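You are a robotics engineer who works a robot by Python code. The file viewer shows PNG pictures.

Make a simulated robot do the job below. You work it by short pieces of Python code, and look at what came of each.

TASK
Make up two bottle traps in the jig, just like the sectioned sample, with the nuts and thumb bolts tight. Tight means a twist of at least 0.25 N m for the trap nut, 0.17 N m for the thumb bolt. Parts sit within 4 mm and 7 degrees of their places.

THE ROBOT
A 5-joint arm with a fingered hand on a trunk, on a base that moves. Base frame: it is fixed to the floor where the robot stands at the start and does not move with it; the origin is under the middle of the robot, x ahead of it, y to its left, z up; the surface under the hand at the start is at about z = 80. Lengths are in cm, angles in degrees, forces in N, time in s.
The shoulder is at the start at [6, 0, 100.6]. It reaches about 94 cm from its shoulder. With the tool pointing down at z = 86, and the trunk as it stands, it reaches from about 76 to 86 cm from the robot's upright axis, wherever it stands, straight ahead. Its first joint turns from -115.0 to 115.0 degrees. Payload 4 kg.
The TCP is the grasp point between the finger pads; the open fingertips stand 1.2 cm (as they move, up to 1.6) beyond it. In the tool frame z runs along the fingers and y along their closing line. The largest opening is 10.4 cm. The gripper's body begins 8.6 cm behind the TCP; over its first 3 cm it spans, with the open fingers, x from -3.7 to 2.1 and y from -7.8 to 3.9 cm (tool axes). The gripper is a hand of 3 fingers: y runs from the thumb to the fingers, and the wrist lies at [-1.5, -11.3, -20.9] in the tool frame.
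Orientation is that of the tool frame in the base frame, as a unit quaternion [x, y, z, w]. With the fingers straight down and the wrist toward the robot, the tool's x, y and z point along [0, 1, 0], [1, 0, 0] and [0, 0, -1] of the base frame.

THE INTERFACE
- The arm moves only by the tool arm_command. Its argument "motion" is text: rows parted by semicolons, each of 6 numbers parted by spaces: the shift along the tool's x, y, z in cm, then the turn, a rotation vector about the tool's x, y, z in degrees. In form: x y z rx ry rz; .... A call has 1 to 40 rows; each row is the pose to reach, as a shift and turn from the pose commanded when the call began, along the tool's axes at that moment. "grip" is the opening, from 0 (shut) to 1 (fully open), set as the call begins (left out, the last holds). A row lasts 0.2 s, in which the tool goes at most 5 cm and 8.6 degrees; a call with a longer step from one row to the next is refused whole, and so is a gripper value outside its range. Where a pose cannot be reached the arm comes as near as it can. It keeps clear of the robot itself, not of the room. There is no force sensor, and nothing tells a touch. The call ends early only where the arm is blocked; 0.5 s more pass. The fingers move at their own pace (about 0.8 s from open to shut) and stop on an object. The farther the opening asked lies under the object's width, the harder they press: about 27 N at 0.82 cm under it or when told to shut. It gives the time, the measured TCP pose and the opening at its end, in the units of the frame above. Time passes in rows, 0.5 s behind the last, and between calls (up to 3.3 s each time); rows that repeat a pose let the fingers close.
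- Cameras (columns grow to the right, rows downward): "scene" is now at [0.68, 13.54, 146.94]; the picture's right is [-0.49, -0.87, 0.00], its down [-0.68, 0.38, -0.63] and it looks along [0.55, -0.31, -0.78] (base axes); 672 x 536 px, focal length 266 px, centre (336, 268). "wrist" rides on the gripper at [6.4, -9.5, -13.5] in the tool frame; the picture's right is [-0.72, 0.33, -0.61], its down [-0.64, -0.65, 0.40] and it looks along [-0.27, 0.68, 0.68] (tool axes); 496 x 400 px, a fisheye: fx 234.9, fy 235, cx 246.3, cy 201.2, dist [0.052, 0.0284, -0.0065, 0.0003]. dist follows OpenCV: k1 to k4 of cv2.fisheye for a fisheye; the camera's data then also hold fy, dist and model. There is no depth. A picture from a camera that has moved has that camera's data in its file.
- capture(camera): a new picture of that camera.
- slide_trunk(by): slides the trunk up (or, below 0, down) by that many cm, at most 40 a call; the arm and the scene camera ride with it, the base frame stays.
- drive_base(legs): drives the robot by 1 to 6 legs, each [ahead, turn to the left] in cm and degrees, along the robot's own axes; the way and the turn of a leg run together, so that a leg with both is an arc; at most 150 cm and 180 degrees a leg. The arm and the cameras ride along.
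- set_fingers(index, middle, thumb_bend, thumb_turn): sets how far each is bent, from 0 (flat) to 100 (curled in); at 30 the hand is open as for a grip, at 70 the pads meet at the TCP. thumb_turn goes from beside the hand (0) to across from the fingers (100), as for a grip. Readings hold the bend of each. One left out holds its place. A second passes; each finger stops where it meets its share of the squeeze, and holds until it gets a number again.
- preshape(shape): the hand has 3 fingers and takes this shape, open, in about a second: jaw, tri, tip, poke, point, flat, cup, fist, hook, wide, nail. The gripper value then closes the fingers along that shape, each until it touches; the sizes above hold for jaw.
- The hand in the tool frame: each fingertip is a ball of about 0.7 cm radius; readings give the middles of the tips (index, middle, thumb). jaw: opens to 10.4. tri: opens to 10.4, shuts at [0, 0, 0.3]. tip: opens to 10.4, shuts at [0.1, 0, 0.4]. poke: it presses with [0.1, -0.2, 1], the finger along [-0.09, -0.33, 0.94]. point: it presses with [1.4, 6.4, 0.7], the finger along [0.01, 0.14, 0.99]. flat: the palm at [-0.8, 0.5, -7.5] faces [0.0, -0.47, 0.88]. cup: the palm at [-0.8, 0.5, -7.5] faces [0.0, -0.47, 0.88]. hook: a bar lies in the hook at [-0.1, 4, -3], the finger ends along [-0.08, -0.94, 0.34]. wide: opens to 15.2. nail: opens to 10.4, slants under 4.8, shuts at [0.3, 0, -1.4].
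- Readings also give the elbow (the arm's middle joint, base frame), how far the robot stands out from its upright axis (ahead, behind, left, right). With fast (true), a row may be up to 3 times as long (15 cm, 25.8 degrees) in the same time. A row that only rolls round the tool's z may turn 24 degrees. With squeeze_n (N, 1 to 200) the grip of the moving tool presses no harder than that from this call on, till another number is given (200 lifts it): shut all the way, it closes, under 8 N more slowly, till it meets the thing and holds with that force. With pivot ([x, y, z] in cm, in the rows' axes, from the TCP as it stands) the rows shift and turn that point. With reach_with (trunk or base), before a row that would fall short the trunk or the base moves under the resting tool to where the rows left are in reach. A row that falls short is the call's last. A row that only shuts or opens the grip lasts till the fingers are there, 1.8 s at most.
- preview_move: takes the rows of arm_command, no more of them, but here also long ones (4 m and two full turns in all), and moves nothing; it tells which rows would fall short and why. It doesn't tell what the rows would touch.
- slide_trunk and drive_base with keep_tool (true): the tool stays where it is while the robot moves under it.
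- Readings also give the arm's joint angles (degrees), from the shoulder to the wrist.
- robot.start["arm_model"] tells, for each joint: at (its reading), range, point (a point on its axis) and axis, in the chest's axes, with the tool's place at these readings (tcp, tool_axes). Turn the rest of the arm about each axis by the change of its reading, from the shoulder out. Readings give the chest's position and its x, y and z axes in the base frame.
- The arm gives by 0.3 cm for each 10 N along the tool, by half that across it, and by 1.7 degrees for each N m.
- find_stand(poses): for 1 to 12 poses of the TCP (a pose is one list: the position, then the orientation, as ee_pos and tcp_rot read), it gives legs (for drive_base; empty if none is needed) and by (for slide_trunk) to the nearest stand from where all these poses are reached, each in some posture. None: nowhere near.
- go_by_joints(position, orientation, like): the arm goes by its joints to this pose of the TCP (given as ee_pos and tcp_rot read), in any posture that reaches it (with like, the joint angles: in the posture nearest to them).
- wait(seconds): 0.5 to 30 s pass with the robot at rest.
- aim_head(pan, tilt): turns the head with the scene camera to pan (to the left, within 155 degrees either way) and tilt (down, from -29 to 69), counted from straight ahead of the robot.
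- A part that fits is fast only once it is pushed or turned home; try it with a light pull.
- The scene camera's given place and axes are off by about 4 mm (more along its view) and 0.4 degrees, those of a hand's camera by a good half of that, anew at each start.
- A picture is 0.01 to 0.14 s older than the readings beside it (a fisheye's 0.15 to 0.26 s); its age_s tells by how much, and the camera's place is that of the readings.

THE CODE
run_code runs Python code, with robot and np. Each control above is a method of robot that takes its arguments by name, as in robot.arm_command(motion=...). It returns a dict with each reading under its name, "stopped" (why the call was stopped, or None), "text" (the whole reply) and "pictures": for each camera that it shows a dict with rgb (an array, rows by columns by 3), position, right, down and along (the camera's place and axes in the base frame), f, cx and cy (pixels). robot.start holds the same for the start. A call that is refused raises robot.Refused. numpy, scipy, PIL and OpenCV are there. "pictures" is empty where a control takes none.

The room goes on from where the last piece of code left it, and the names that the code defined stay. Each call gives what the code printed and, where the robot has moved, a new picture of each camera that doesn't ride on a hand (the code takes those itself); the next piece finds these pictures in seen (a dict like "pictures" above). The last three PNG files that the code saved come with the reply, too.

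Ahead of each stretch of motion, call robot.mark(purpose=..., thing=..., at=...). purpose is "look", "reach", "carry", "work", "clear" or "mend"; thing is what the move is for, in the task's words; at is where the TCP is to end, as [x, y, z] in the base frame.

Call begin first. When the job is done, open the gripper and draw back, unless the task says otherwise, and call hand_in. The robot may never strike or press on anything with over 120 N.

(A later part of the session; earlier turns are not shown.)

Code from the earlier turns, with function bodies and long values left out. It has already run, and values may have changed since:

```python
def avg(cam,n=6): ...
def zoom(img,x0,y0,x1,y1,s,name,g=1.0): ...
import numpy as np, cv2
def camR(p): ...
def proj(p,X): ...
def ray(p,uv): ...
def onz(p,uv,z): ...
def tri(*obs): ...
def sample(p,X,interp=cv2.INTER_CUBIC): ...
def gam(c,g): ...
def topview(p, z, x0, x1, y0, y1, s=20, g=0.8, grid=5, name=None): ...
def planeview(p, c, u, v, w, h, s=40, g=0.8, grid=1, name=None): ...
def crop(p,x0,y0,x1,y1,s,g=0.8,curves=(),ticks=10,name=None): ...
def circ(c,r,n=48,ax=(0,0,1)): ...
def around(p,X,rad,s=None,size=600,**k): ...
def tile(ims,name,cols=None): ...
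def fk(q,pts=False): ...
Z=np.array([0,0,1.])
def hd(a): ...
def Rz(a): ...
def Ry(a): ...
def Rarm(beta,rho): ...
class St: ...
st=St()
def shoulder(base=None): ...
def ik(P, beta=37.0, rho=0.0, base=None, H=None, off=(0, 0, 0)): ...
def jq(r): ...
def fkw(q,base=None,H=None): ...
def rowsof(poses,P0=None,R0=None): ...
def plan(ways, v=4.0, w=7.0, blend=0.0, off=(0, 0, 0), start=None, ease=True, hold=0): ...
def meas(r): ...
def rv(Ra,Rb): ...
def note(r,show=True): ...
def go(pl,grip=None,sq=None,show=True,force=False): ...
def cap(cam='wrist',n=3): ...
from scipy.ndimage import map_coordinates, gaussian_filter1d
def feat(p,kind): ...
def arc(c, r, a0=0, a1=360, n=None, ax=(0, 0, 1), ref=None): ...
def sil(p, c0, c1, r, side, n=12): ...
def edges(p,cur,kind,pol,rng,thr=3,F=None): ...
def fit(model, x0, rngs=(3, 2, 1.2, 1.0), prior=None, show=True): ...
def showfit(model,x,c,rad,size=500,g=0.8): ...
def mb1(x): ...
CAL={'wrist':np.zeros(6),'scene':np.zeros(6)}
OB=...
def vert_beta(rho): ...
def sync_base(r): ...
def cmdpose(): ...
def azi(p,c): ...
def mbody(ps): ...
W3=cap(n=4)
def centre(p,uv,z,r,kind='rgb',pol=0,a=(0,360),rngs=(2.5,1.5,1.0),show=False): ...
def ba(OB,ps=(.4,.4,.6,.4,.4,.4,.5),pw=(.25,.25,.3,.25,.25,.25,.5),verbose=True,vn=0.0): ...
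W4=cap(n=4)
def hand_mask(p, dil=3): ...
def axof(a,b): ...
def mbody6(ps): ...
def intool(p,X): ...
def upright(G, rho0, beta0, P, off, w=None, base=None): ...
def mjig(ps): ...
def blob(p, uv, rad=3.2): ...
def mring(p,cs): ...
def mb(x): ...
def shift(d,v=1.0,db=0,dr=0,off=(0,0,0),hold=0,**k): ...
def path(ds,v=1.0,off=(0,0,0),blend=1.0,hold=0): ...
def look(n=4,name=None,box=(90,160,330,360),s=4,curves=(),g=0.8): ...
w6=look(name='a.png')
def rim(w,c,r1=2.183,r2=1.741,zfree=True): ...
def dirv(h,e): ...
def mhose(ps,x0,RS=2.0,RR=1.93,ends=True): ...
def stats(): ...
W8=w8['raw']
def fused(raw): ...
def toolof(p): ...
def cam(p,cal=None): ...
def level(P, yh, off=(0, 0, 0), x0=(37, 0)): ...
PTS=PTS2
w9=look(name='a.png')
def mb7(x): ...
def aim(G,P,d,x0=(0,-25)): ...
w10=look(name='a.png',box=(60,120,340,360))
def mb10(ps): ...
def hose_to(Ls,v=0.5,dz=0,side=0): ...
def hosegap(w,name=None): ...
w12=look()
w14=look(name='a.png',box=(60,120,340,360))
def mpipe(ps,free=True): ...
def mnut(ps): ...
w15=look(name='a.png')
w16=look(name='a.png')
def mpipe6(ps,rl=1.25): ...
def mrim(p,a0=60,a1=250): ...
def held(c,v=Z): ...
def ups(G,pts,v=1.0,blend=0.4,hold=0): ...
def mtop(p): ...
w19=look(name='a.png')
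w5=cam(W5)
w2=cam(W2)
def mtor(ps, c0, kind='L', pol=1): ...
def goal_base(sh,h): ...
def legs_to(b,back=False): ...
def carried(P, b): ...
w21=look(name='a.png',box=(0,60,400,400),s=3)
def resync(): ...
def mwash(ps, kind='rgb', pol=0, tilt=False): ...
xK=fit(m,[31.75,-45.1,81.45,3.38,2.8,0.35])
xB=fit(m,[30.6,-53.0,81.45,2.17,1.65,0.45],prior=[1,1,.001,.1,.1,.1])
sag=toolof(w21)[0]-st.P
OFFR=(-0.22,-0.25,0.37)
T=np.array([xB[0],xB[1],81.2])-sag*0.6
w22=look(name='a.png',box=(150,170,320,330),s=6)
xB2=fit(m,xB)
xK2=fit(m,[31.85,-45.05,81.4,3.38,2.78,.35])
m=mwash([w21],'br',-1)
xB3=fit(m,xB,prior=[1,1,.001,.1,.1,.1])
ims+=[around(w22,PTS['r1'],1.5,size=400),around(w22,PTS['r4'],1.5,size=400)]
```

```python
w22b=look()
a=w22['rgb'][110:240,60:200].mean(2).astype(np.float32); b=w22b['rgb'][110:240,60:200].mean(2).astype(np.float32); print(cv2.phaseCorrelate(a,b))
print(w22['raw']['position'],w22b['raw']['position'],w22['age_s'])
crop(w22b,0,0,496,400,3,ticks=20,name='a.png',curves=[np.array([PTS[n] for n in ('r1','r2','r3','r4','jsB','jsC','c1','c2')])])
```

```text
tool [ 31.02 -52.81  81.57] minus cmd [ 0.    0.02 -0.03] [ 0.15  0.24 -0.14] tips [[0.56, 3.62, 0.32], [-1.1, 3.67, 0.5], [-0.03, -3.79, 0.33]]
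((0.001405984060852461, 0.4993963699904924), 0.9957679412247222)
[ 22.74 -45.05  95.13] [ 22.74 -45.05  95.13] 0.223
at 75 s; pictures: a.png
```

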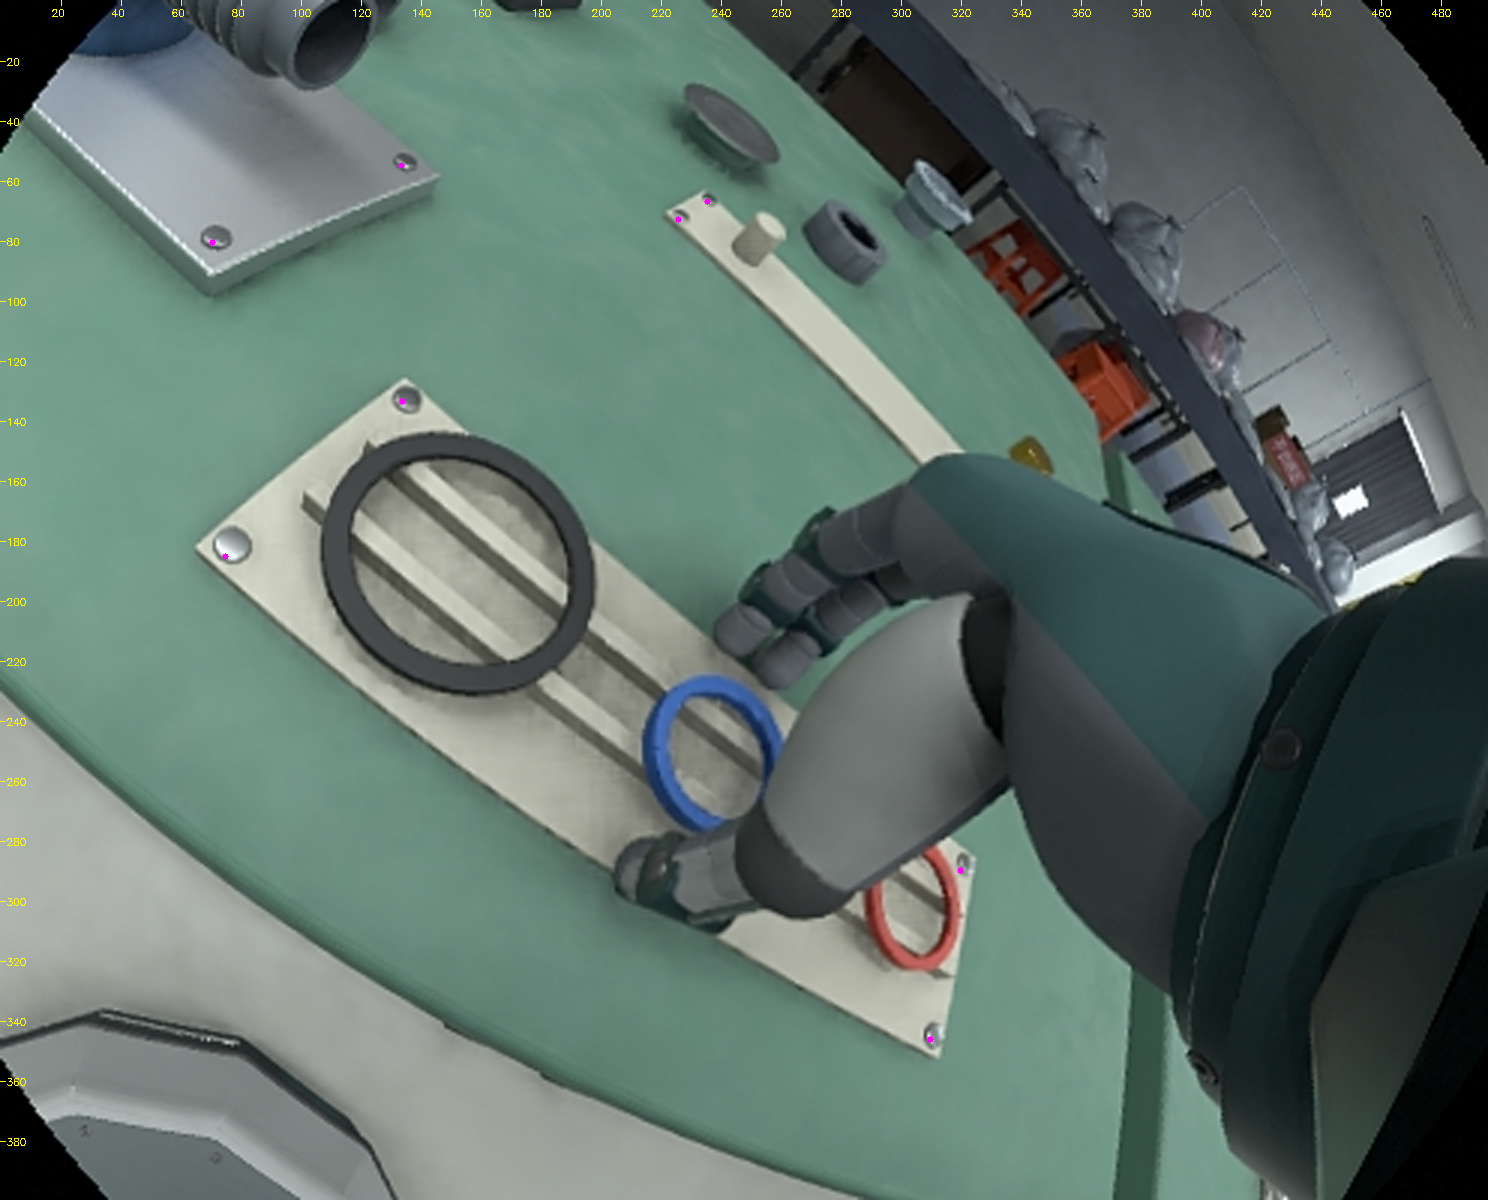

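```python
SCREWS=['jsA','jsB','jsC','bs1','bs2','c1','c2','c3','c4','r1','r2','r3','r4']
def screw(w,X):
    uv=proj(w,X)[0]
    if not(8<uv[0]<488 and 8<uv[1]<392) or np.hypot(uv[0]-246,uv[1]-201)>275: return None
    if np.linalg.norm(X-w['position'])>36: return None
    if hand_mask(w,6)[int(uv[1]),int(uv[0])]: return None
    L=w['rgb'].astype(float).mean(2); gy,gx=np.gradient(cv2.GaussianBlur(L,(0,0),0.6)); best=(0,None)
    C=circ(X,0.45,32); cu=proj(w,C); n=cu-uv; n/=np.linalg.norm(n,axis=1)[:,None]
    for dx in np.arange(-4.5,4.6,0.25):
        for dy in np.arange(-4.5,4.6,0.25):
            q=cu+[dx,dy]; g=map_coordinates(gx,[q[:,1],q[:,0]],order=1)*n[:,0]+map_coordinates(gy,[q[:,1],q[:,0]],order=1)*n[:,1]
            s=np.sqrt(np.maximum(g,0)).mean()
            if s>best[0]: best=(s,uv+[dx,dy])
    return best if best[0]>1.7 else None
ims=[]; NEW={}
for nm,w in (('3',W3),('4',W4),('6',w6),('8',W8),('9',w9),('10',w10),('12',w12),('14',w14),('15',w15),('16',w16),('19',w19),('21',w21),('22',w22)):
    w=cam(w)
    for n in SCREWS:
        b=screw(w,PTS[n])
        if b is None: continue
        uv=b[1]; im=crop(w,uv[0]-10,uv[1]-10,uv[0]+11,uv[1]+11,7,ticks=0,g=1.0)
        x0,y0=max(int(uv[0]-10),0),max(int(uv[1]-10),0)
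        for q in proj(w,circ(PTS[n],0.45,16))-proj(w,PTS[n])+uv: cv2.circle(im,(int((q[0]-x0+.5)*7),int((q[1]-y0+.5)*7)),1,(255,0,255),-1)
        cv2.putText(im,'%s %s %.1f'%(nm,n,b[0]),(2,12),0,0.4,(255,0,0),1); ims.append(im); NEW[(nm,n)]=(w['raw'],tuple(uv))
tile(ims,'a.png',9)
```

```text
at 75 s; pictures: a.png
```

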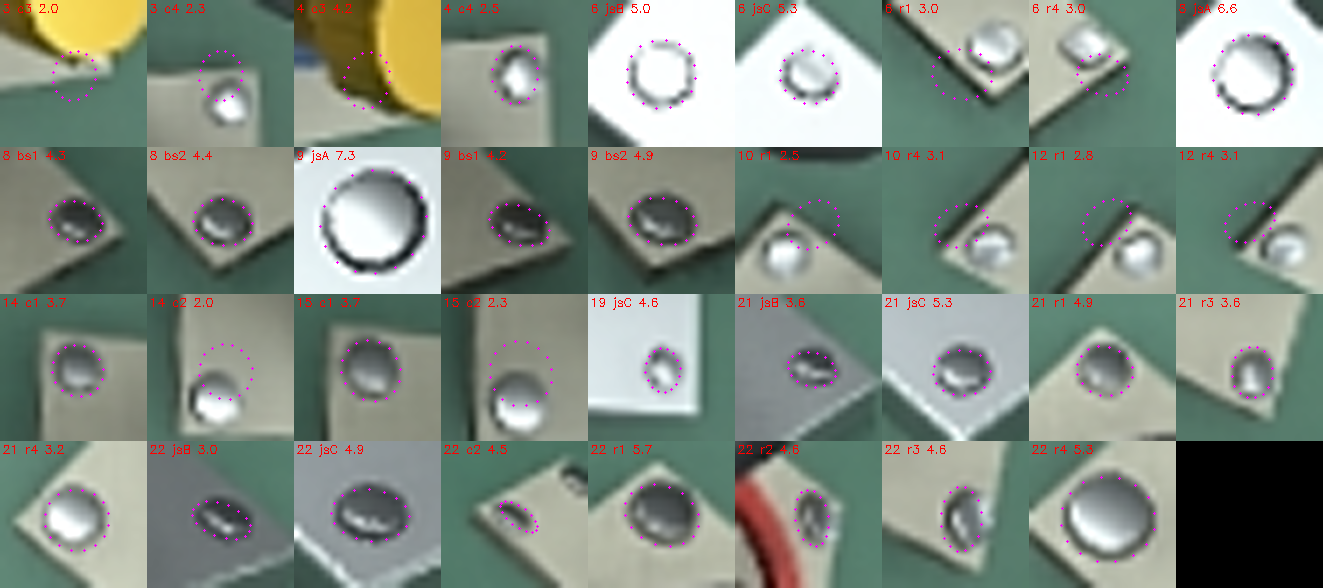

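```python
good=[('6','jsB'),('6','jsC'),('9','jsA'),('9','bs1'),('9','bs2'),('14','c1'),('15','c1'),('19','jsC')]+[k for k in NEW if k[0]=='21']+[('22',n) for n in('jsB','jsC','r1','r2','r3','r4')]
for k in good: OB[k[1]].append(NEW[k])
OB['c2']+=[(w14['raw'],(145,289.5)),(w15['raw'],(158.3,286))]; OB['r1']+=[(w10['raw'],(262.6,313.5))]; OB['r4']+=[(w10['raw'],(226,354))]
def ringc(w,c,ro,ri,t,kind='L',pol=1):
    w=cam(w); w['mask']=hand_mask(w); x=fit(mwash([w],kind,pol),[*c,ro,ri,t],prior=[1,1,.001,.1,.1,.02],rngs=(4,3,2,1.2,1),show=False)
    return (w['raw'],tuple(proj(w,[x[0],x[1],x[2]-x[5]/2])[0])),x
for w in (w10,w16,w19,w21,w22):
    o,x=ringc(w,[31.78,-45.1,81.4],3.38,2.78,.35); OB['black2'].append(o); print(x)
for w in (w21,w22):
    o,x=ringc(w,[30.7,-53.1,81.45],2.16,1.68,.45,'br',-1); OB['blue2'].append(o); print(x)
for w in (w14,w9): OB['str2' if w is w14 else 'str1'].append((w['raw'],centre(w['raw'],proj(cam(w),PTS['str2' if w is w14 else 'str1'])[0],81.7,3.6,'rgb',0,rngs=(4,2.5,1.5,1))[0]))
cal3,PTS3=ba(OB,vn=0.06,verbose=True)
```

```text
[ 31.614 -45.397  81.4     3.452   2.824   0.339]
[ 31.746 -45.207  81.4     3.387   2.796   0.349]
[ 31.634 -45.419  81.4     3.42    2.823   0.35 ]
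[ 31.833 -45.001  81.4     3.404   2.774   0.35 ]
[ 32.007 -45.219  81.4     3.425   2.793   0.337]
[ 30.757 -53.049  81.45    2.119   1.734   0.441]
[ 30.856 -53.306  81.45    2.194   1.717   0.462]
cost 85.70622178628503
scene [ 0.315 -0.136 -0.347 -0.125 -0.253  0.012 -0.338] [0.154 0.189 0.241 0.116 0.094 0.075 0.256]
wrist [ 0.13  -0.13  -0.504 -0.336 -0.057  0.153  0.249] [0.05  0.05  0.092 0.086 0.082 0.067 0.223]
jsA [49.08  1.13 80.92] [ 0.1  0.2 -0.  -0.1 -0.3  0.   0.3  0.1 -0.  -0.2  0.   0.1  0.1  0.1 -0.  -0. ]
jsB [ 43.78 -35.47  80.97] [ 0.1  0.   0.3  0.3 -0.   0.   0.1  0.2  0.2  0.2  0.1  0.   0.2  0.   0.2  0. ]
jcA [50.09  1.89 80.88] [-0.  -0.5  0.1  0.4 -0.2  0.2  0.1  0.1 -0.5 -0.1 -0.  -0.1]
bs1 [65.84  5.86 80.36] [ 0.3  0.5 -0.2  0.2  0.1 -0.  -0.1 -0.1 -0.3 -0.1 -0.   0.1  0.1 -0.1]
bs2 [62.08  6.41 80.34] [ 0.   0.5 -0.   0.   0.4  0.2  0.1  0.  -0.4  0.2  0.  -0.  -0.   0. ]
bs3 [65.66 30.1  80.09] [ 0.1  0.2 -0.  -0.1  0.2 -0.1]
b1 [76.86 -2.33 89.54] [-0.   0.   0.2 -0.1 -0.2 -0.   0.1 -0. ]
str1 [63.13 -1.14 81.84] [ 0.  -0.1  0.1 -0.1 -0.4 -0.   0.1 -0.   0.2 -0.1  0.1 -0.1 -0.1  0.1]
pipe1 [64.43  9.48 89.67] [ 0.  -0.1 -0.  -0.  -0.   0.1  0.  -0.1]
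boxT [77.39 13.55 89.48] [-0.5 -0.1  0.   0.1 -0.1  0. ]
boxB [77.73 13.43 79.88] [-0.2 -0.1  0.2  0.2 -0.2  0.3 -0.2 -0.5]
b2 [ 62.28 -64.51  89.48] [-0.   0.1 -0.2  0.  -0.1  0.2  0.2 -0. ]
cup2 [ 84.97 -58.97  84.27] [ 0.   0.1  0.1 -0.1  0.1 -0.   0.   0.1 -0.1 -0. ]
str2 [ 66.95 -42.83  81.79] [-0.  -0.2  0.1 -0.2 -0.1  0.  -0.1  0.1  0.1  0.3]
black2 [ 31.8  -45.12  81.39] [-0.   0.1 -0.1 -0.1 -0.  -0.1 -0.1 -0.3  0.  -0.1  0.1  0.  -0.1  0.   0.  -0.  -0.1 -0. ]
blue2 [ 30.67 -53.1   81.4 ] [ 0.1 -0.3 -0.2 -0.2  0.9 -0.  -0.1 -0.2 -0.3  0.2 -0.1 -0.1]
red2 [ 29.41 -61.33  81.27] [ 0.  -0.   0.1  0.  -0.1 -0. ]
sb [ 68.02 -16.17 102.69] [ 0.1 -0.2 -0.1  0. ]
jcB [ 44.56 -36.55  80.86] [-0.2 -0.2 -0.2  0.1 -0.   0.7 -0.1 -0.2]
pipe2 [ 56.15 -47.87  89.69] [ 0.   0.   0.  -0.  -0.1 -0. ]
c1 [ 58.48 -44.76  80.27] [ 0.1  0.8  0.5 -0.2  0.   0.2 -0.1 -0.2 -0.  -0.2]
c2 [ 54.74 -44.19  80.25] [-0.2 -0.1  0.2  0.6  0.  -0.2  0.1 -0.1  0.1  0.2]
c3 [ 51.47 -67.77  80.39] [ 0.1  0.  -0.1  0.1]
bolt2 [ 53.68 -65.72  84.34] [ 0.9 -0.  -0.3 -0.2  0.3  0.  -0.3  0. ]
r1 [ 35.58 -41.43  80.36] [ 0.1  0.1  0.8 -0.1  0.1  0.1 -0.1  0.5  0.1 -0.1 -0.  -0.  -0.1  0.1]
r2 [ 32.24 -64.98  80.25] [-0.3 -0.   0.2 -0.2 -0.2 -0.   0.1  0.1]
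r3 [ 25.91 -64.17  80.18] [-0.2 -0.  -0.1  0.2  0.   0.2  0.1 -0.1]
jsC [ 35.89 -34.33  80.98] [ 0.4  0.  -0.   0.3 -0.1 -0.1 -0.  -0.1  0.4  0.  -0.1  0. ]
r4 [ 29.22 -40.54  80.4 ] [-0.  -0.1 -0.1  0.1  0.1 -0.1  0.  -0.3 -0.2 -0.1  0.   0.1 -0.  -0.1]
cup1 [52.13 19.11 84.31] [ 0.   0.  -0.  -0.   0.   0.1]
black1 [40.32 15.16 81.28] [ 0.   0.1  0.  -0.   0.   0.1]
blue1 [41.54 21.88 81.32] [-0.  -0.1 -0.1 -0.   0.  -0. ]
red1 [42.44 28.79 81.54] [-0.1 -0.1 -0.1 -0.1  0.   0. ]
c4 [ 55.29 -67.85  80.95] [-0.  0.  0. -0.]
tips [-0.4  0.6 -0.4  2.1  0.7 -0.1  0.9  0.1  0.2  0.2  1.3 -1.5]
[[ 0.01  0.01 -0.03 -0.01 -0.    0.  ]
 [ 0.04 -0.02 -0.07 -0.    0.02 -0.05]
 [ 0.01  0.19 -0.04 -0.05  0.   -0.16]
 [ 0.   -0.    0.02  0.01 -0.01 -0.01]
 [-0.   -0.01  0.01 -0.01  0.01  0.01]
 [-0.02  0.04  0.01  0.01 -0.05  0.02]
 [ 0.06 -0.05  0.01  0.01  0.02  0.  ]
 [-0.02 -0.03 -0.02  0.01 -0.01  0.01]
 [-0.02  0.03 -0.   -0.01 -0.02  0.01]
 [-0.01 -0.04 -0.    0.02 -0.01  0.  ]
 [ 0.1   0.03  0.01 -0.14  0.08  0.12]
 [-0.09  0.04 -0.04 -0.01 -0.   -0.02]
 [-0.07  0.02 -0.05 -0.01 -0.03  0.01]
 [ 0.   -0.03  0.07  0.01  0.01  0.  ]
 [-0.03 -0.04  0.04  0.03 -0.01  0.01]
 [ 0.02  0.01 -0.01 -0.01  0.01 -0.01]
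 [-0.04 -0.05  0.03  0.03 -0.02  0.01]
 [ 0.03 -0.01 -0.    0.    0.01 -0.  ]
 [ 0.   -0.02  0.01  0.01  0.    0.  ]]
at 75 s; pictures: none, as the robot has not moved
```

```python
CAL.update(cal3); PTS=PTS3
w22=cam(w22); w22['mask']=hand_mask(w22)
xB=fit(mwash([w22],'br',-1),[30.8,-53.2,81.65,2.16,1.7,0.45],prior=[1,1,.001,.1,.1,.02]); c=intool(w22,xB[:3]-[0,0,.23]); print(c)
d=st.R@(c-np.array(OFFR)); print(d)
go(shift(d,v=0.5),show=False)
go(shift((0,0,0)),grip=0,sq=6)
w23=look(name='a.png',box=(150,170,320,330),s=6)
xB=fit(mwash([w23],'br',-1),xB,prior=[1,1,.001,.1,.1,.02]); print(intool(w23,xB[:3]-[0,0,.23]))
```

```text
fit [ 30.756 -53.185  81.65    2.171   1.702   0.462] sd [0.006 0.008 0.001 0.006 0.008 0.014] n 55 med 0.11 per curve [(10, 25), (15, 25), (9, 21), (15, 21)]
[-0.408 -0.199  0.15 ]
[ 0.023 -0.194  0.22 ]
t 77.0 stopped None ee [31.07, -53.06, 81.69] err [ 0.04 -0.04 -0.13] rot err [0.  0.3 0.1] w 3.6 bend [57.0, 57.0, 55.0, 100.0] q [ 22.9  36.6 138.2 -31.5  -0.1] H 112.68
tool [ 30.98 -53.04  81.77] minus cmd [-0.05 -0.02 -0.05] [-0.02  0.34  0.07] tips [[0.63, 2.37, 0.38], [-1.06, 2.44, 0.45], [-0.06, -2.84, 0.31]]
fit [ 30.775 -53.239  81.65    2.161   1.702   0.473] sd [0.005 0.005 0.    0.004 0.005 0.01 ] n 58 med 0.08 per curve [(12, 25), (12, 25), (16, 21), (12, 21)]
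[-0.227 -0.176  0.35 ]
at 77 s; pictures: scene, a.png
```

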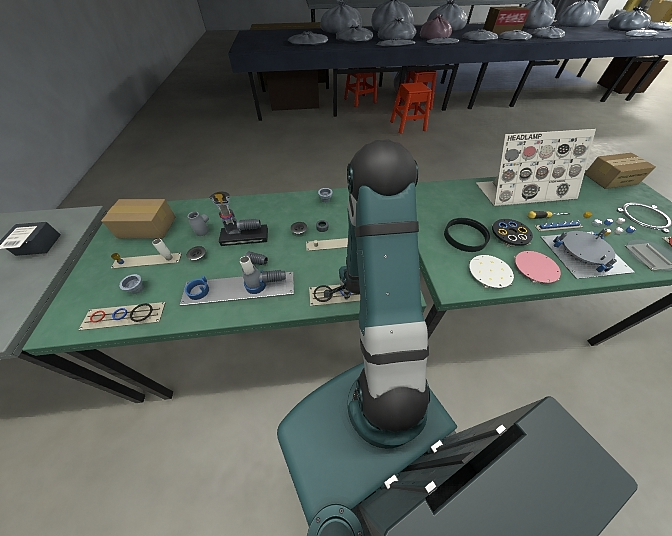

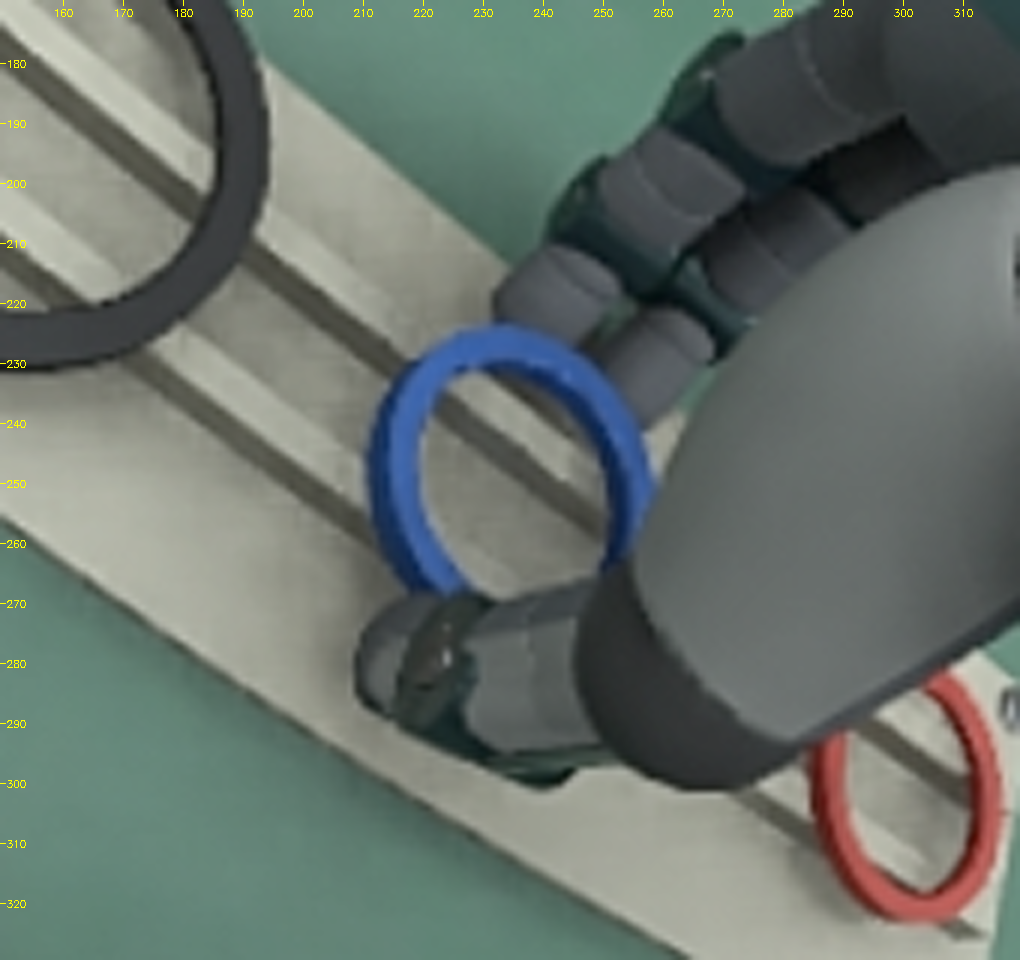

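```python
robot.mark(purpose='carry',thing='blue seal ring',at=[41.9,-22.3,91.1])
GR=np.array([-0.225,-0.17,0.35]); c0=st.P+st.R@GR; PT2=np.array([41.65,-22.7,95.3])
def carry(off,target,zup=3,zover=2.5,v=4.5,via=()):
    c0=st.P+st.R@np.asarray(off); t=np.asarray(target,float); d=t-c0; d[2]=0; d/=np.linalg.norm(d)
    ways=[(c0[0],c0[1],c0[2]+zup,st.beta,st.rho,2)]+[(*p,37,0,v) for p in via]+[(*(t-d*5+[0,0,zover+1]),37,0,v),(*(t+[0,0,zover]),37,0,3),(*t,37,0,1.3)]
    return plan(ways,off=off,blend=2.5)
pl=carry(GR,PT2+[0,0,0.85]); print([(k['P'].round(0).tolist()) for k in pl]); go(pl)
w24=look(name='a.png',box=(150,170,320,330),s=6)
```

```text
[[31.0, -53.0, 82.0], [31.0, -53.0, 84.0], [32.0, -51.0, 86.0], [33.0, -47.0, 88.0], [34.0, -44.0, 90.0], [36.0, -40.0, 93.0], [37.0, -36.0, 95.0], [38.0, -33.0, 97.0], [39.0, -29.0, 99.0], [41.0, -26.0, 100.0], [41.0, -23.0, 99.0], [42.0, -22.0, 98.0], [42.0, -22.0, 97.0], [42.0, -22.0, 96.0]]
t 80.1 stopped None ee [41.73, -22.41, 96.48] err [ 0.02  0.01 -0.02] rot err [ 0.1  0.2 -0.3] w 3.55 bend [58.0, 58.0, 55.0, 100.0] q [-10.8  28.6 108.2   6.3   0.3] H 112.68
tool [ 41.65 -22.42  96.45] minus cmd [-0.05  0.01 -0.05] [ 0.11  0.18 -0.21] tips [[0.54, 2.3, 0.42], [-1.11, 2.31, 0.41], [-0.06, -2.84, 0.31]]
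at 80 s; pictures: scene, a.png
```

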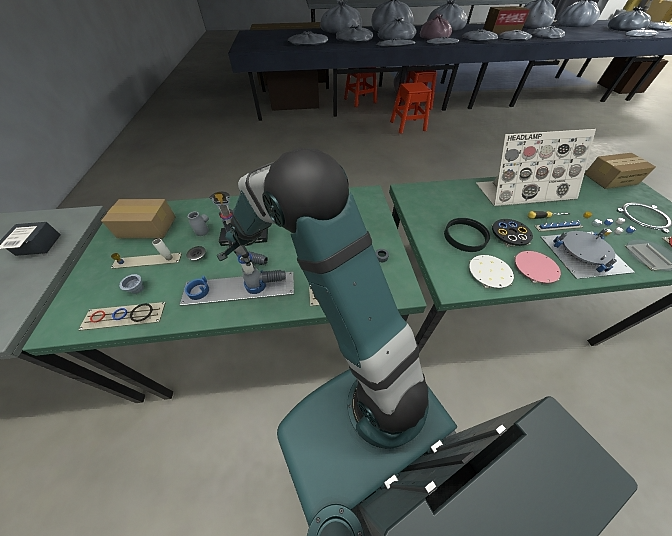

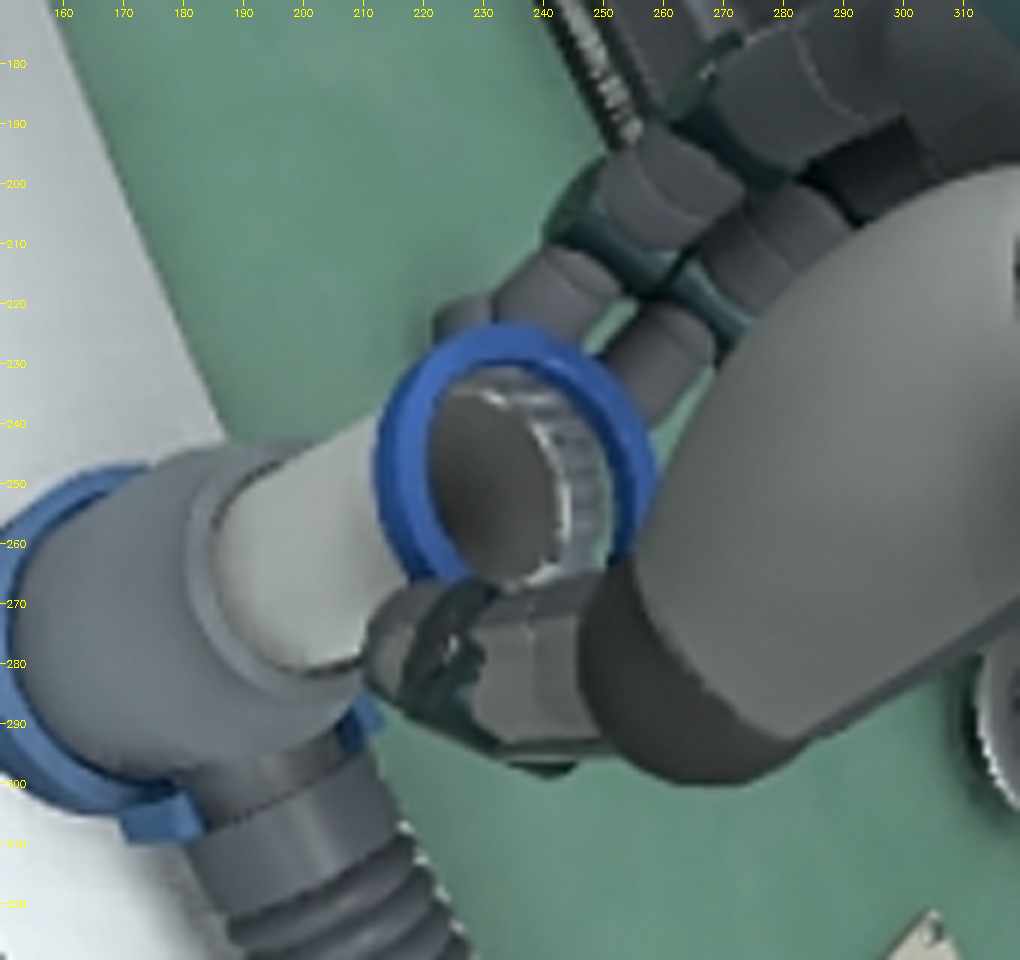

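```python
def align_ring(w,ro,ri,t,kind,G,zp=95.3,zb=90.5,name='a.png',a=(-85,60),body=True,P0=None):
    Pt,Rt=toolof(w); c=Pt+Rt@G+[0,0,t/2]; P0=PT2 if P0 is None else P0
    mr=mwash([w],kind[0],kind[1],tilt=True); xr=fit(mr,[*c,ro,ri,t,0,0],prior=[1,1,.03,.01,.01,.01,3,3])
    def mp(x):
        az=azi(w,x); return [(w,arc([x[0],x[1],zp],1.371,az+a[0],az+a[1],n=24),'L',1),(w,arc([x[0],x[1],zp],1.555,az+a[0]+15,az+a[1],n=24),'L',-1),(w,sil(w,[x[0],x[1],zp-2.6],[x[0],x[1],zp-1.4],1.555,-1),'rgb',0)]
    xp=fit(mp,P0[:2],prior=[1,1]); cv=[k[1][0] for k in mr(xr)+mp(xp)]
    if body:
        mb=mrim(w,110,250); xb=fit(mb,[P0[0],P0[1],zb],prior=[1,1,.001]); cv+=[k[1][0] for k in mb(xb)]
    around(w,[xp[0],xp[1],zp-1.2],4,size=900,name=name,curves=cv)
    v=axof(xr[6],xr[7])[:,2]; cr=xr[:3]-v*t/2
    print('ring',cr.round(3),'in tool',intool(w,cr),'pipe-ring',(xp-cr[:2]).round(3))
    return cr,v,xp
cr,v,xp=align_ring(w24,2.165,1.70,0.46,('br',-1),GR)
```

```text
fit [ 41.702 -22.72   96.331   2.16    1.702   0.463   1.22   -0.621] sd [0.017 0.01  0.019 0.006 0.006 0.006 0.608 0.302] n 58 med 0.13 per curve [(12, 25), (13, 25), (13, 21), (12, 21)]
fit [ 41.593 -22.493] sd [0.01 0.01] n 50 med 0.2 per curve [(17, 24), (19, 24), (12, 12)]
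fit [ 41.508 -22.571  90.5  ] sd [0.017 0.02  0.001] n 46 med 0.29 per curve [(20, 23), (23, 23)]
ring [ 41.704 -22.715  96.101] in tool [-0.292 -0.079  0.352] pipe-ring [-0.112  0.222]
at 80 s; pictures: a.png
```

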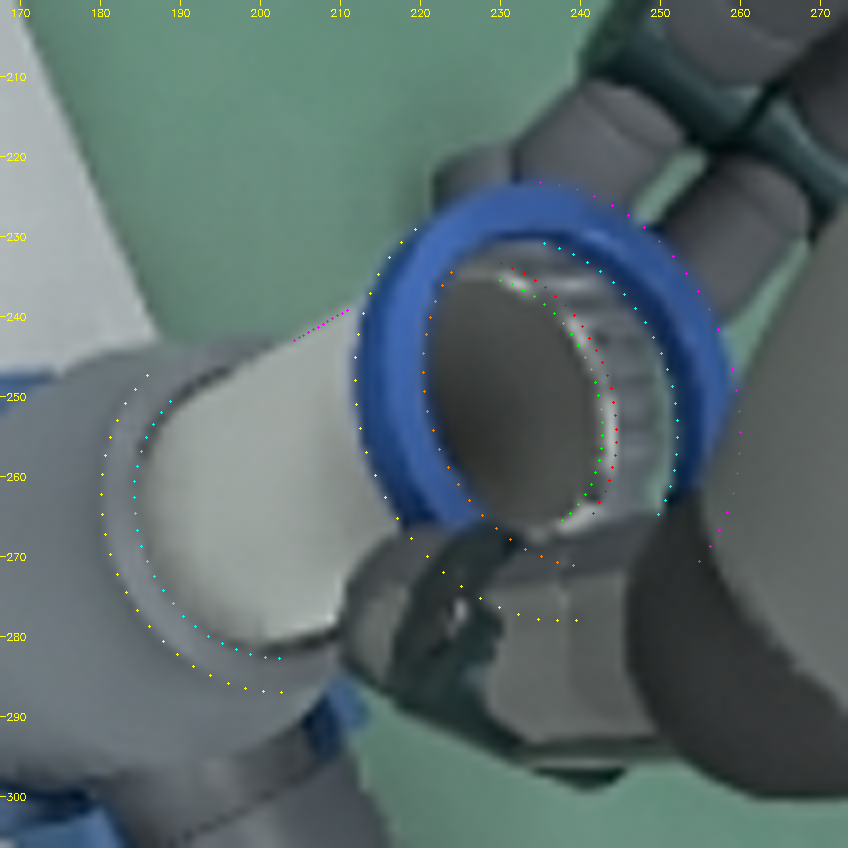

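```python
go(path([(-0.12,0.21,-0.25,0.4),(-0.12,0.21,-1.6,0.4)],blend=0.1))
w25=look(name='a.png',box=(150,170,320,330),s=6)
```

```text
t 81.7 stopped None ee [41.57, -22.15, 94.78] err [-0.02  0.06 -0.12] rot err [ 0.1  0.1 -0.2] w 3.55 bend [58.0, 58.0, 55.0, 100.0] q [-11.   30.3 108.6   4.2   0.1] H 112.68
tool [ 41.5  -22.19  94.86] minus cmd [-0.09  0.02 -0.04] [ 0.05  0.14 -0.11] tips [[0.54, 2.3, 0.42], [-1.11, 2.31, 0.41], [-0.06, -2.84, 0.31]]
at 82 s; pictures: scene, a.png
```

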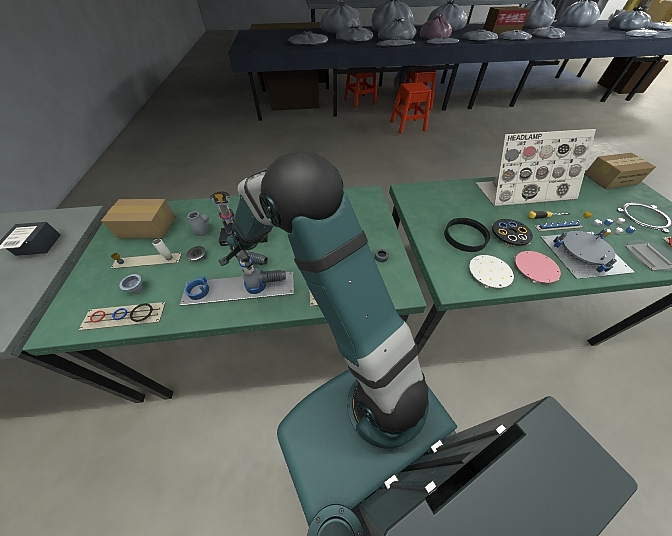

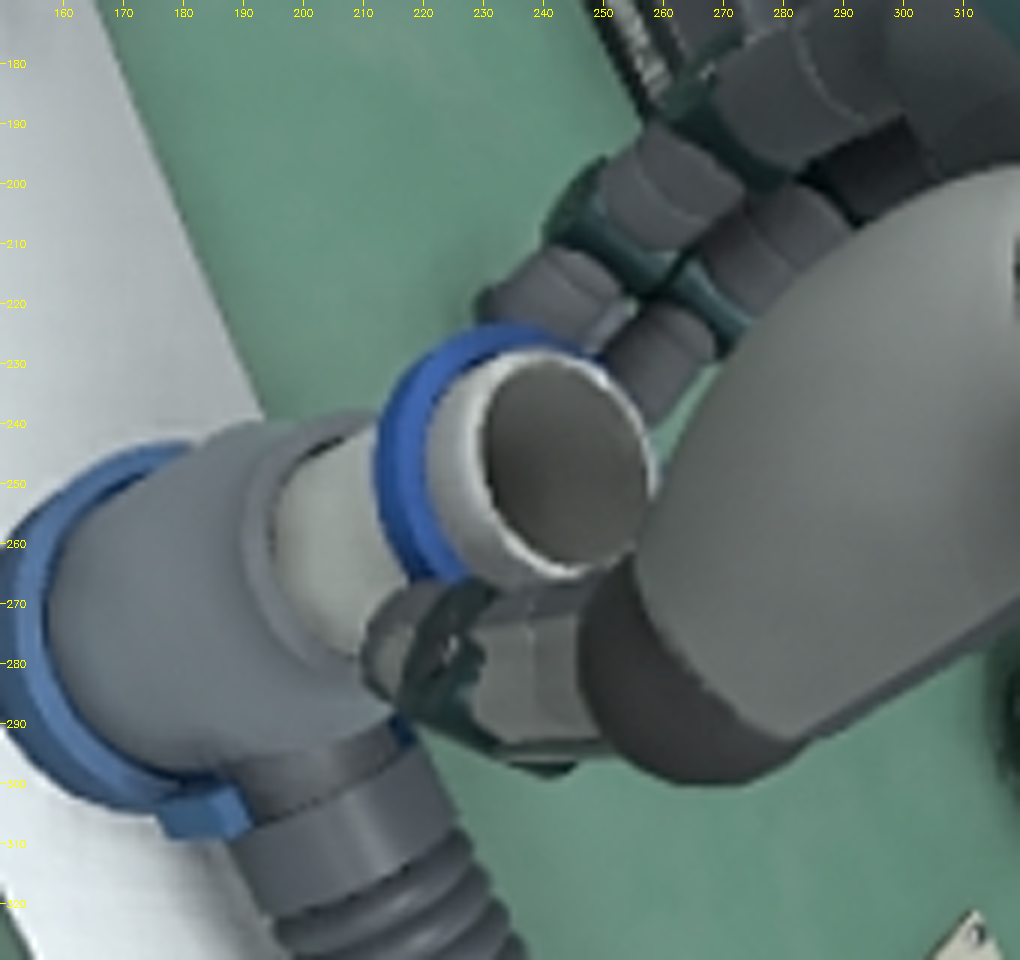

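```python
go(shift((-0.02,-0.04,-3.62),v=0.9))
w26=look(name='a.png',box=(150,170,320,330),s=6)
```

```text
t 83.5 stopped None ee [41.46, -22.29, 91.42] err [-0.11 -0.04  0.14] rot err [ 0.2  0.  -0.1] w 3.56 bend [58.0, 58.0, 55.0, 100.0] q [-11.   34.6 108.8  -0.5   0.1] H 112.68
tool [ 41.53 -22.25  91.39] minus cmd [-0.04  0.    0.11] [ 0.08 -0.07 -0.06] tips [[0.54, 2.3, 0.42], [-1.11, 2.31, 0.41], [-0.06, -2.84, 0.31]]
at 84 s; pictures: scene, a.png
```

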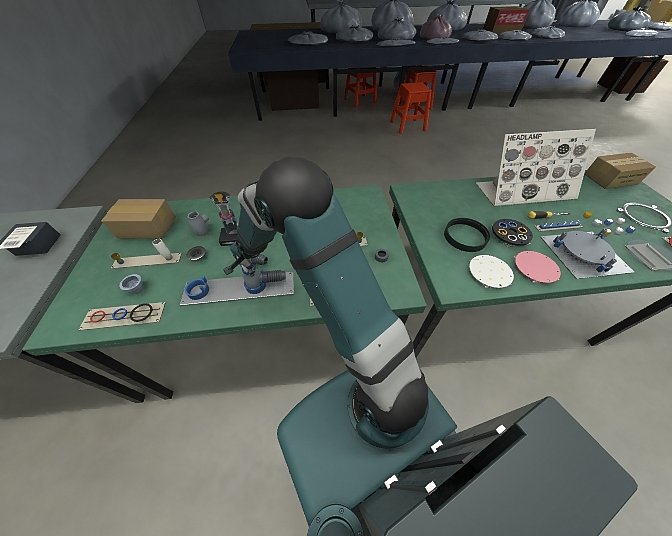

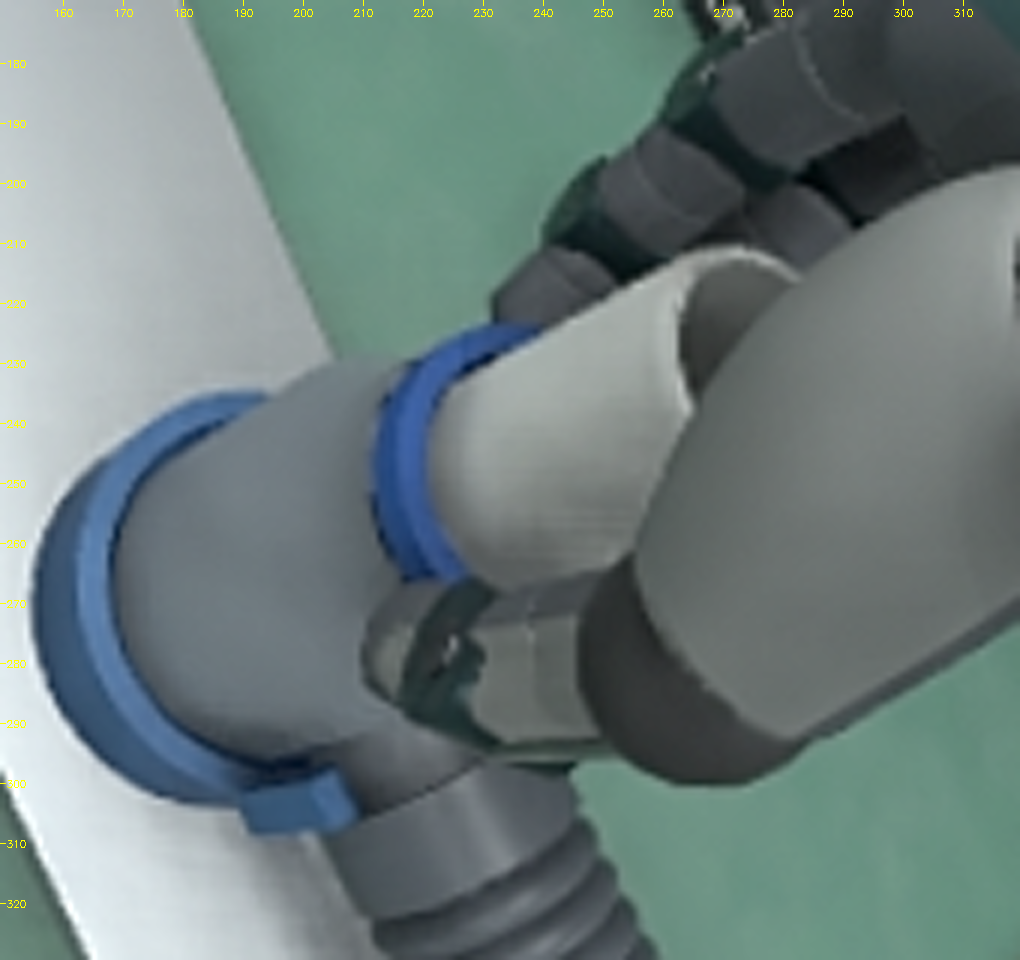

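```python
def release(g,what,up):
    robot.mark(purpose='clear',thing=what,at=list((st.P+[0,0,up]).round(1)))
    go(shift((0,0,0)),grip=g,show=False)
def leave(target,up,off=(0,0,0),v=4.5,via=(),zover=3,br=(37,0)):
    c0=st.P+st.R@np.asarray(off); t=np.asarray(target,float)
    ways=[(c0[0],c0[1],c0[2]+up,st.beta,st.rho,2.5)]+[(*p,*br,v) for p in via]+[(*(t+[0,0,zover]),*br,v),(*t,*br,2)]
    return plan(ways,off=off,blend=2.0)
release(0.58,'blue seal ring',7)
w27=look(name='b.png',box=(150,170,320,330),s=5)
robot.mark(purpose='reach',thing='red washer',at=[29.6,-61.2,81.7])
pl=leave([29.45,-61.3,83.6],8,off=OFFR,via=[(39,-30,98.5)]); print([(k['P'].round(0).tolist()) for k in pl]); go(pl)
w28=look(name='a.png',box=(120,150,330,340),s=5); s28=cam(cap('scene')); around(s28,[41.6,-22.6,90],9,name='c.png')
```

```text
tool [ 41.47 -22.21  91.2 ] minus cmd [-0.1   0.05 -0.08] [ 0.06  0.1  -0.05] tips [[0.58, 3.77, 0.36], [-1.1, 3.74, 0.39], [0.04, -3.89, 0.37]]
[[42.0, -22.0, 92.0], [42.0, -22.0, 94.0], [42.0, -22.0, 96.0], [41.0, -23.0, 99.0], [40.0, -27.0, 99.0], [39.0, -31.0, 98.0], [38.0, -35.0, 97.0], [36.0, -39.0, 95.0], [35.0, -43.0, 94.0], [34.0, -47.0, 92.0], [33.0, -51.0, 91.0], [32.0, -55.0, 89.0], [31.0, -59.0, 88.0], [30.0, -61.0, 86.0], [30.0, -61.0, 84.0], [30.0, -61.0, 84.0]]
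t 88.4 stopped None ee [29.49, -61.03, 83.89] err [-0.27  0.15 -0.08] rot err [ 0.1  0.2 -0. ] w 6.12 bend [47.0, 47.0, 46.0, 100.0] q [ 34.1  32.3 138.8 -27.8   0.1] H 112.68
tool [ 29.52 -61.05  83.92] minus cmd [-0.24  0.13 -0.05] [0.11 0.24 0.02] tips [[0.58, 3.77, 0.36], [-1.08, 3.74, 0.44], [0.04, -3.89, 0.37]]
at 88 s; pictures: scene, b.png, a.png, c.png
```

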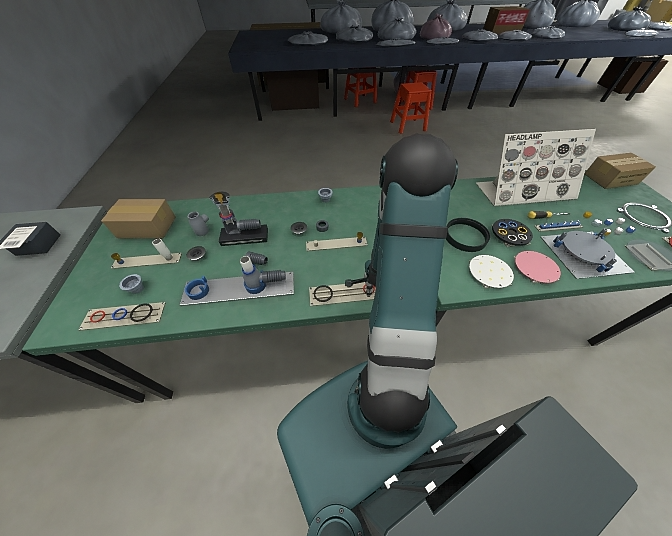

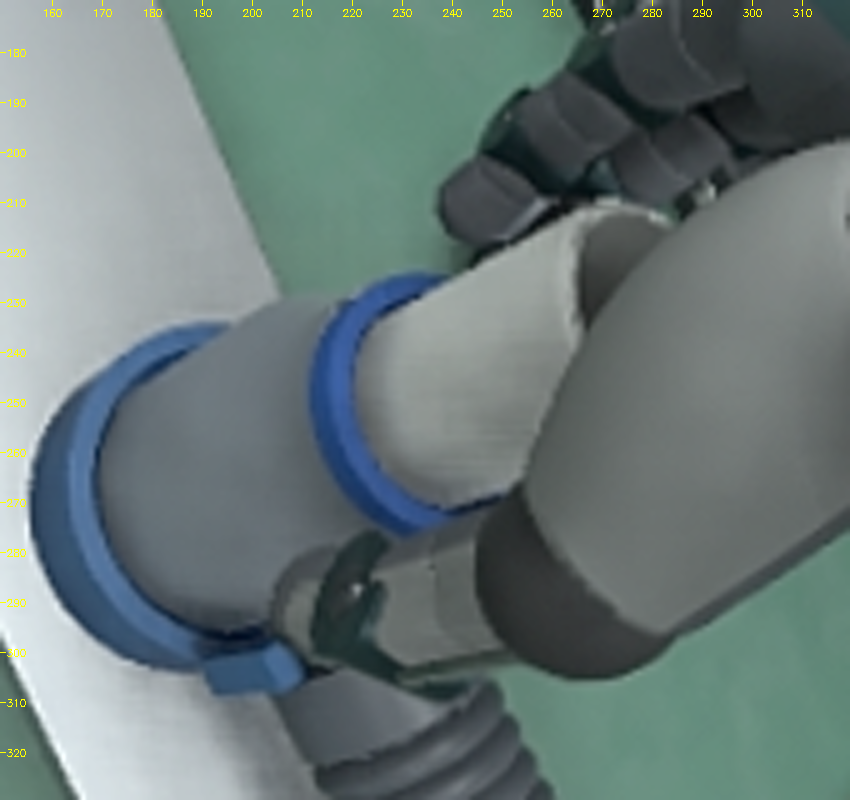

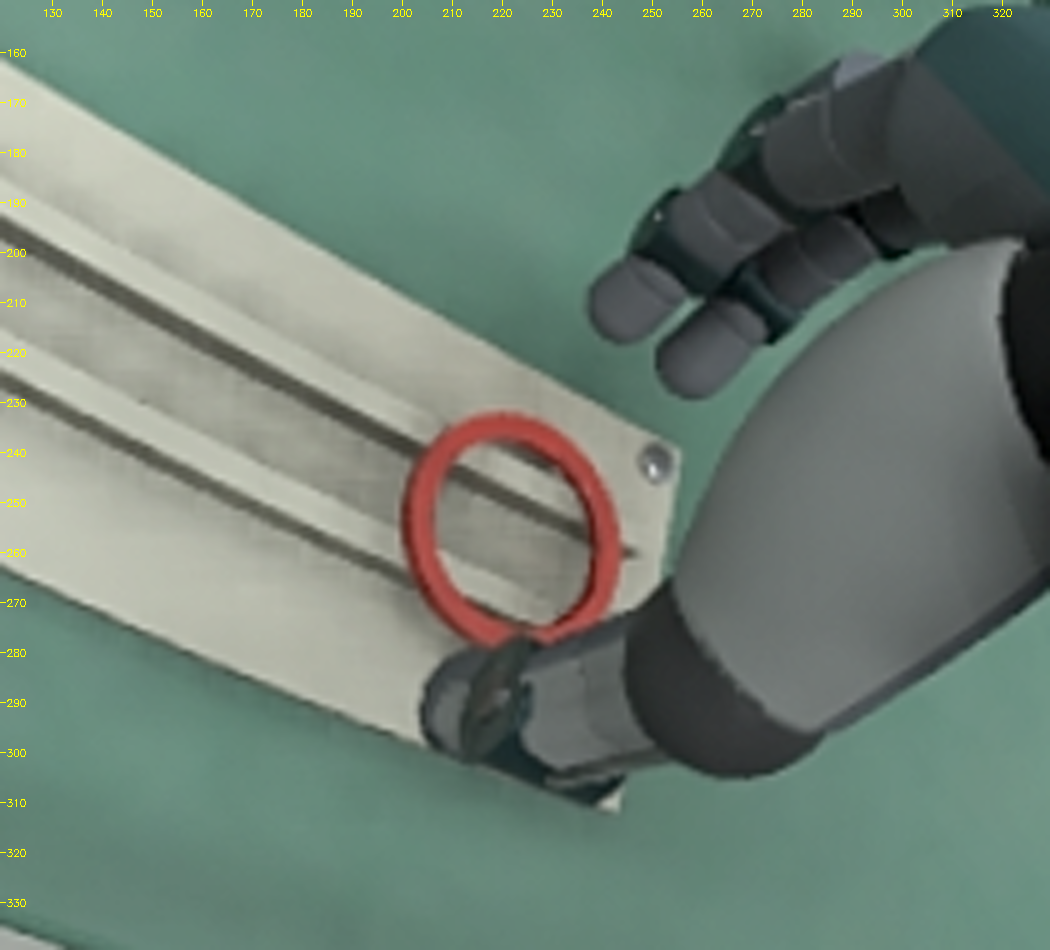

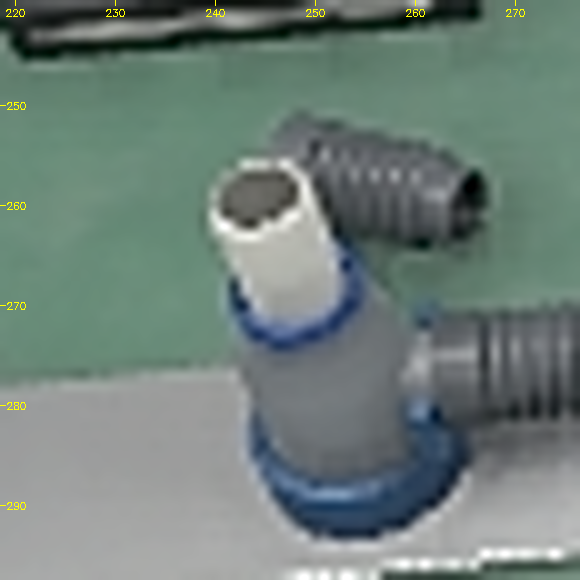

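```python
resync()
xR=fit(mwash([w28],'red',-1),[29.45,-61.3,81.52,2.17,1.7,0.35],prior=[1,1,.001,.1,.1,.1]); c=intool(w28,xR[:3]-[0,0,.17]); print(c)
d=toolof(w28)[1]@(c-np.array(OFFR)); print(d)
go(shift(d,v=1.0),show=False)
go(shift((0,0,0)),grip=0,sq=6)
w29=look(name='a.png',box=(150,170,320,330),s=6)
xR2=fit(mwash([w29],'red',-1),xR,prior=[1,1,.001,.1,.1,.02]); GR=intool(w29,xR2[:3]-[0,0,.17]); print(GR,np.linalg.norm((np.array(st.r['fingertips'])-GR)[:,:2],axis=1))
```

```text
resync [-0.04 -0.04  0.01] [ 0.01  0.03 -0.  ] 0.1
fit [ 29.407 -61.36   81.52    2.109   1.709   0.215] sd [0.008 0.007 0.001 0.007 0.009 0.026] n 78 med 0.11 per curve [(20, 25), (17, 25), (19, 21), (16, 21)]
[-0.332  0.009  2.573]
[ 0.196 -0.19  -2.204]
t 91.4 stopped None ee [29.92, -61.41, 81.6] err [ 0.01 -0.   -0.18] rot err [0.  0.2 0.1] w 3.65 bend [57.0, 58.0, 55.0, 100.0] q [ 34.3  36.9 136.9 -30.6  -0.1] H 112.68
tool [ 29.94 -61.39  81.67] minus cmd [ 0.02  0.02 -0.11] [0.02 0.22 0.11] tips [[0.6, 2.44, 0.38], [-1.08, 2.33, 0.38], [0.05, -2.84, 0.26]]
fit [ 29.61  -61.41   81.52    2.147   1.714   0.226] sd [0.015 0.015 0.001 0.015 0.014 0.023] n 54 med 0.18 per curve [(12, 25), (11, 25), (14, 21), (11, 21)]
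[-0.13  -0.298  0.325] [2.834 2.794 2.548]
at 91 s; pictures: scene, a.png
```

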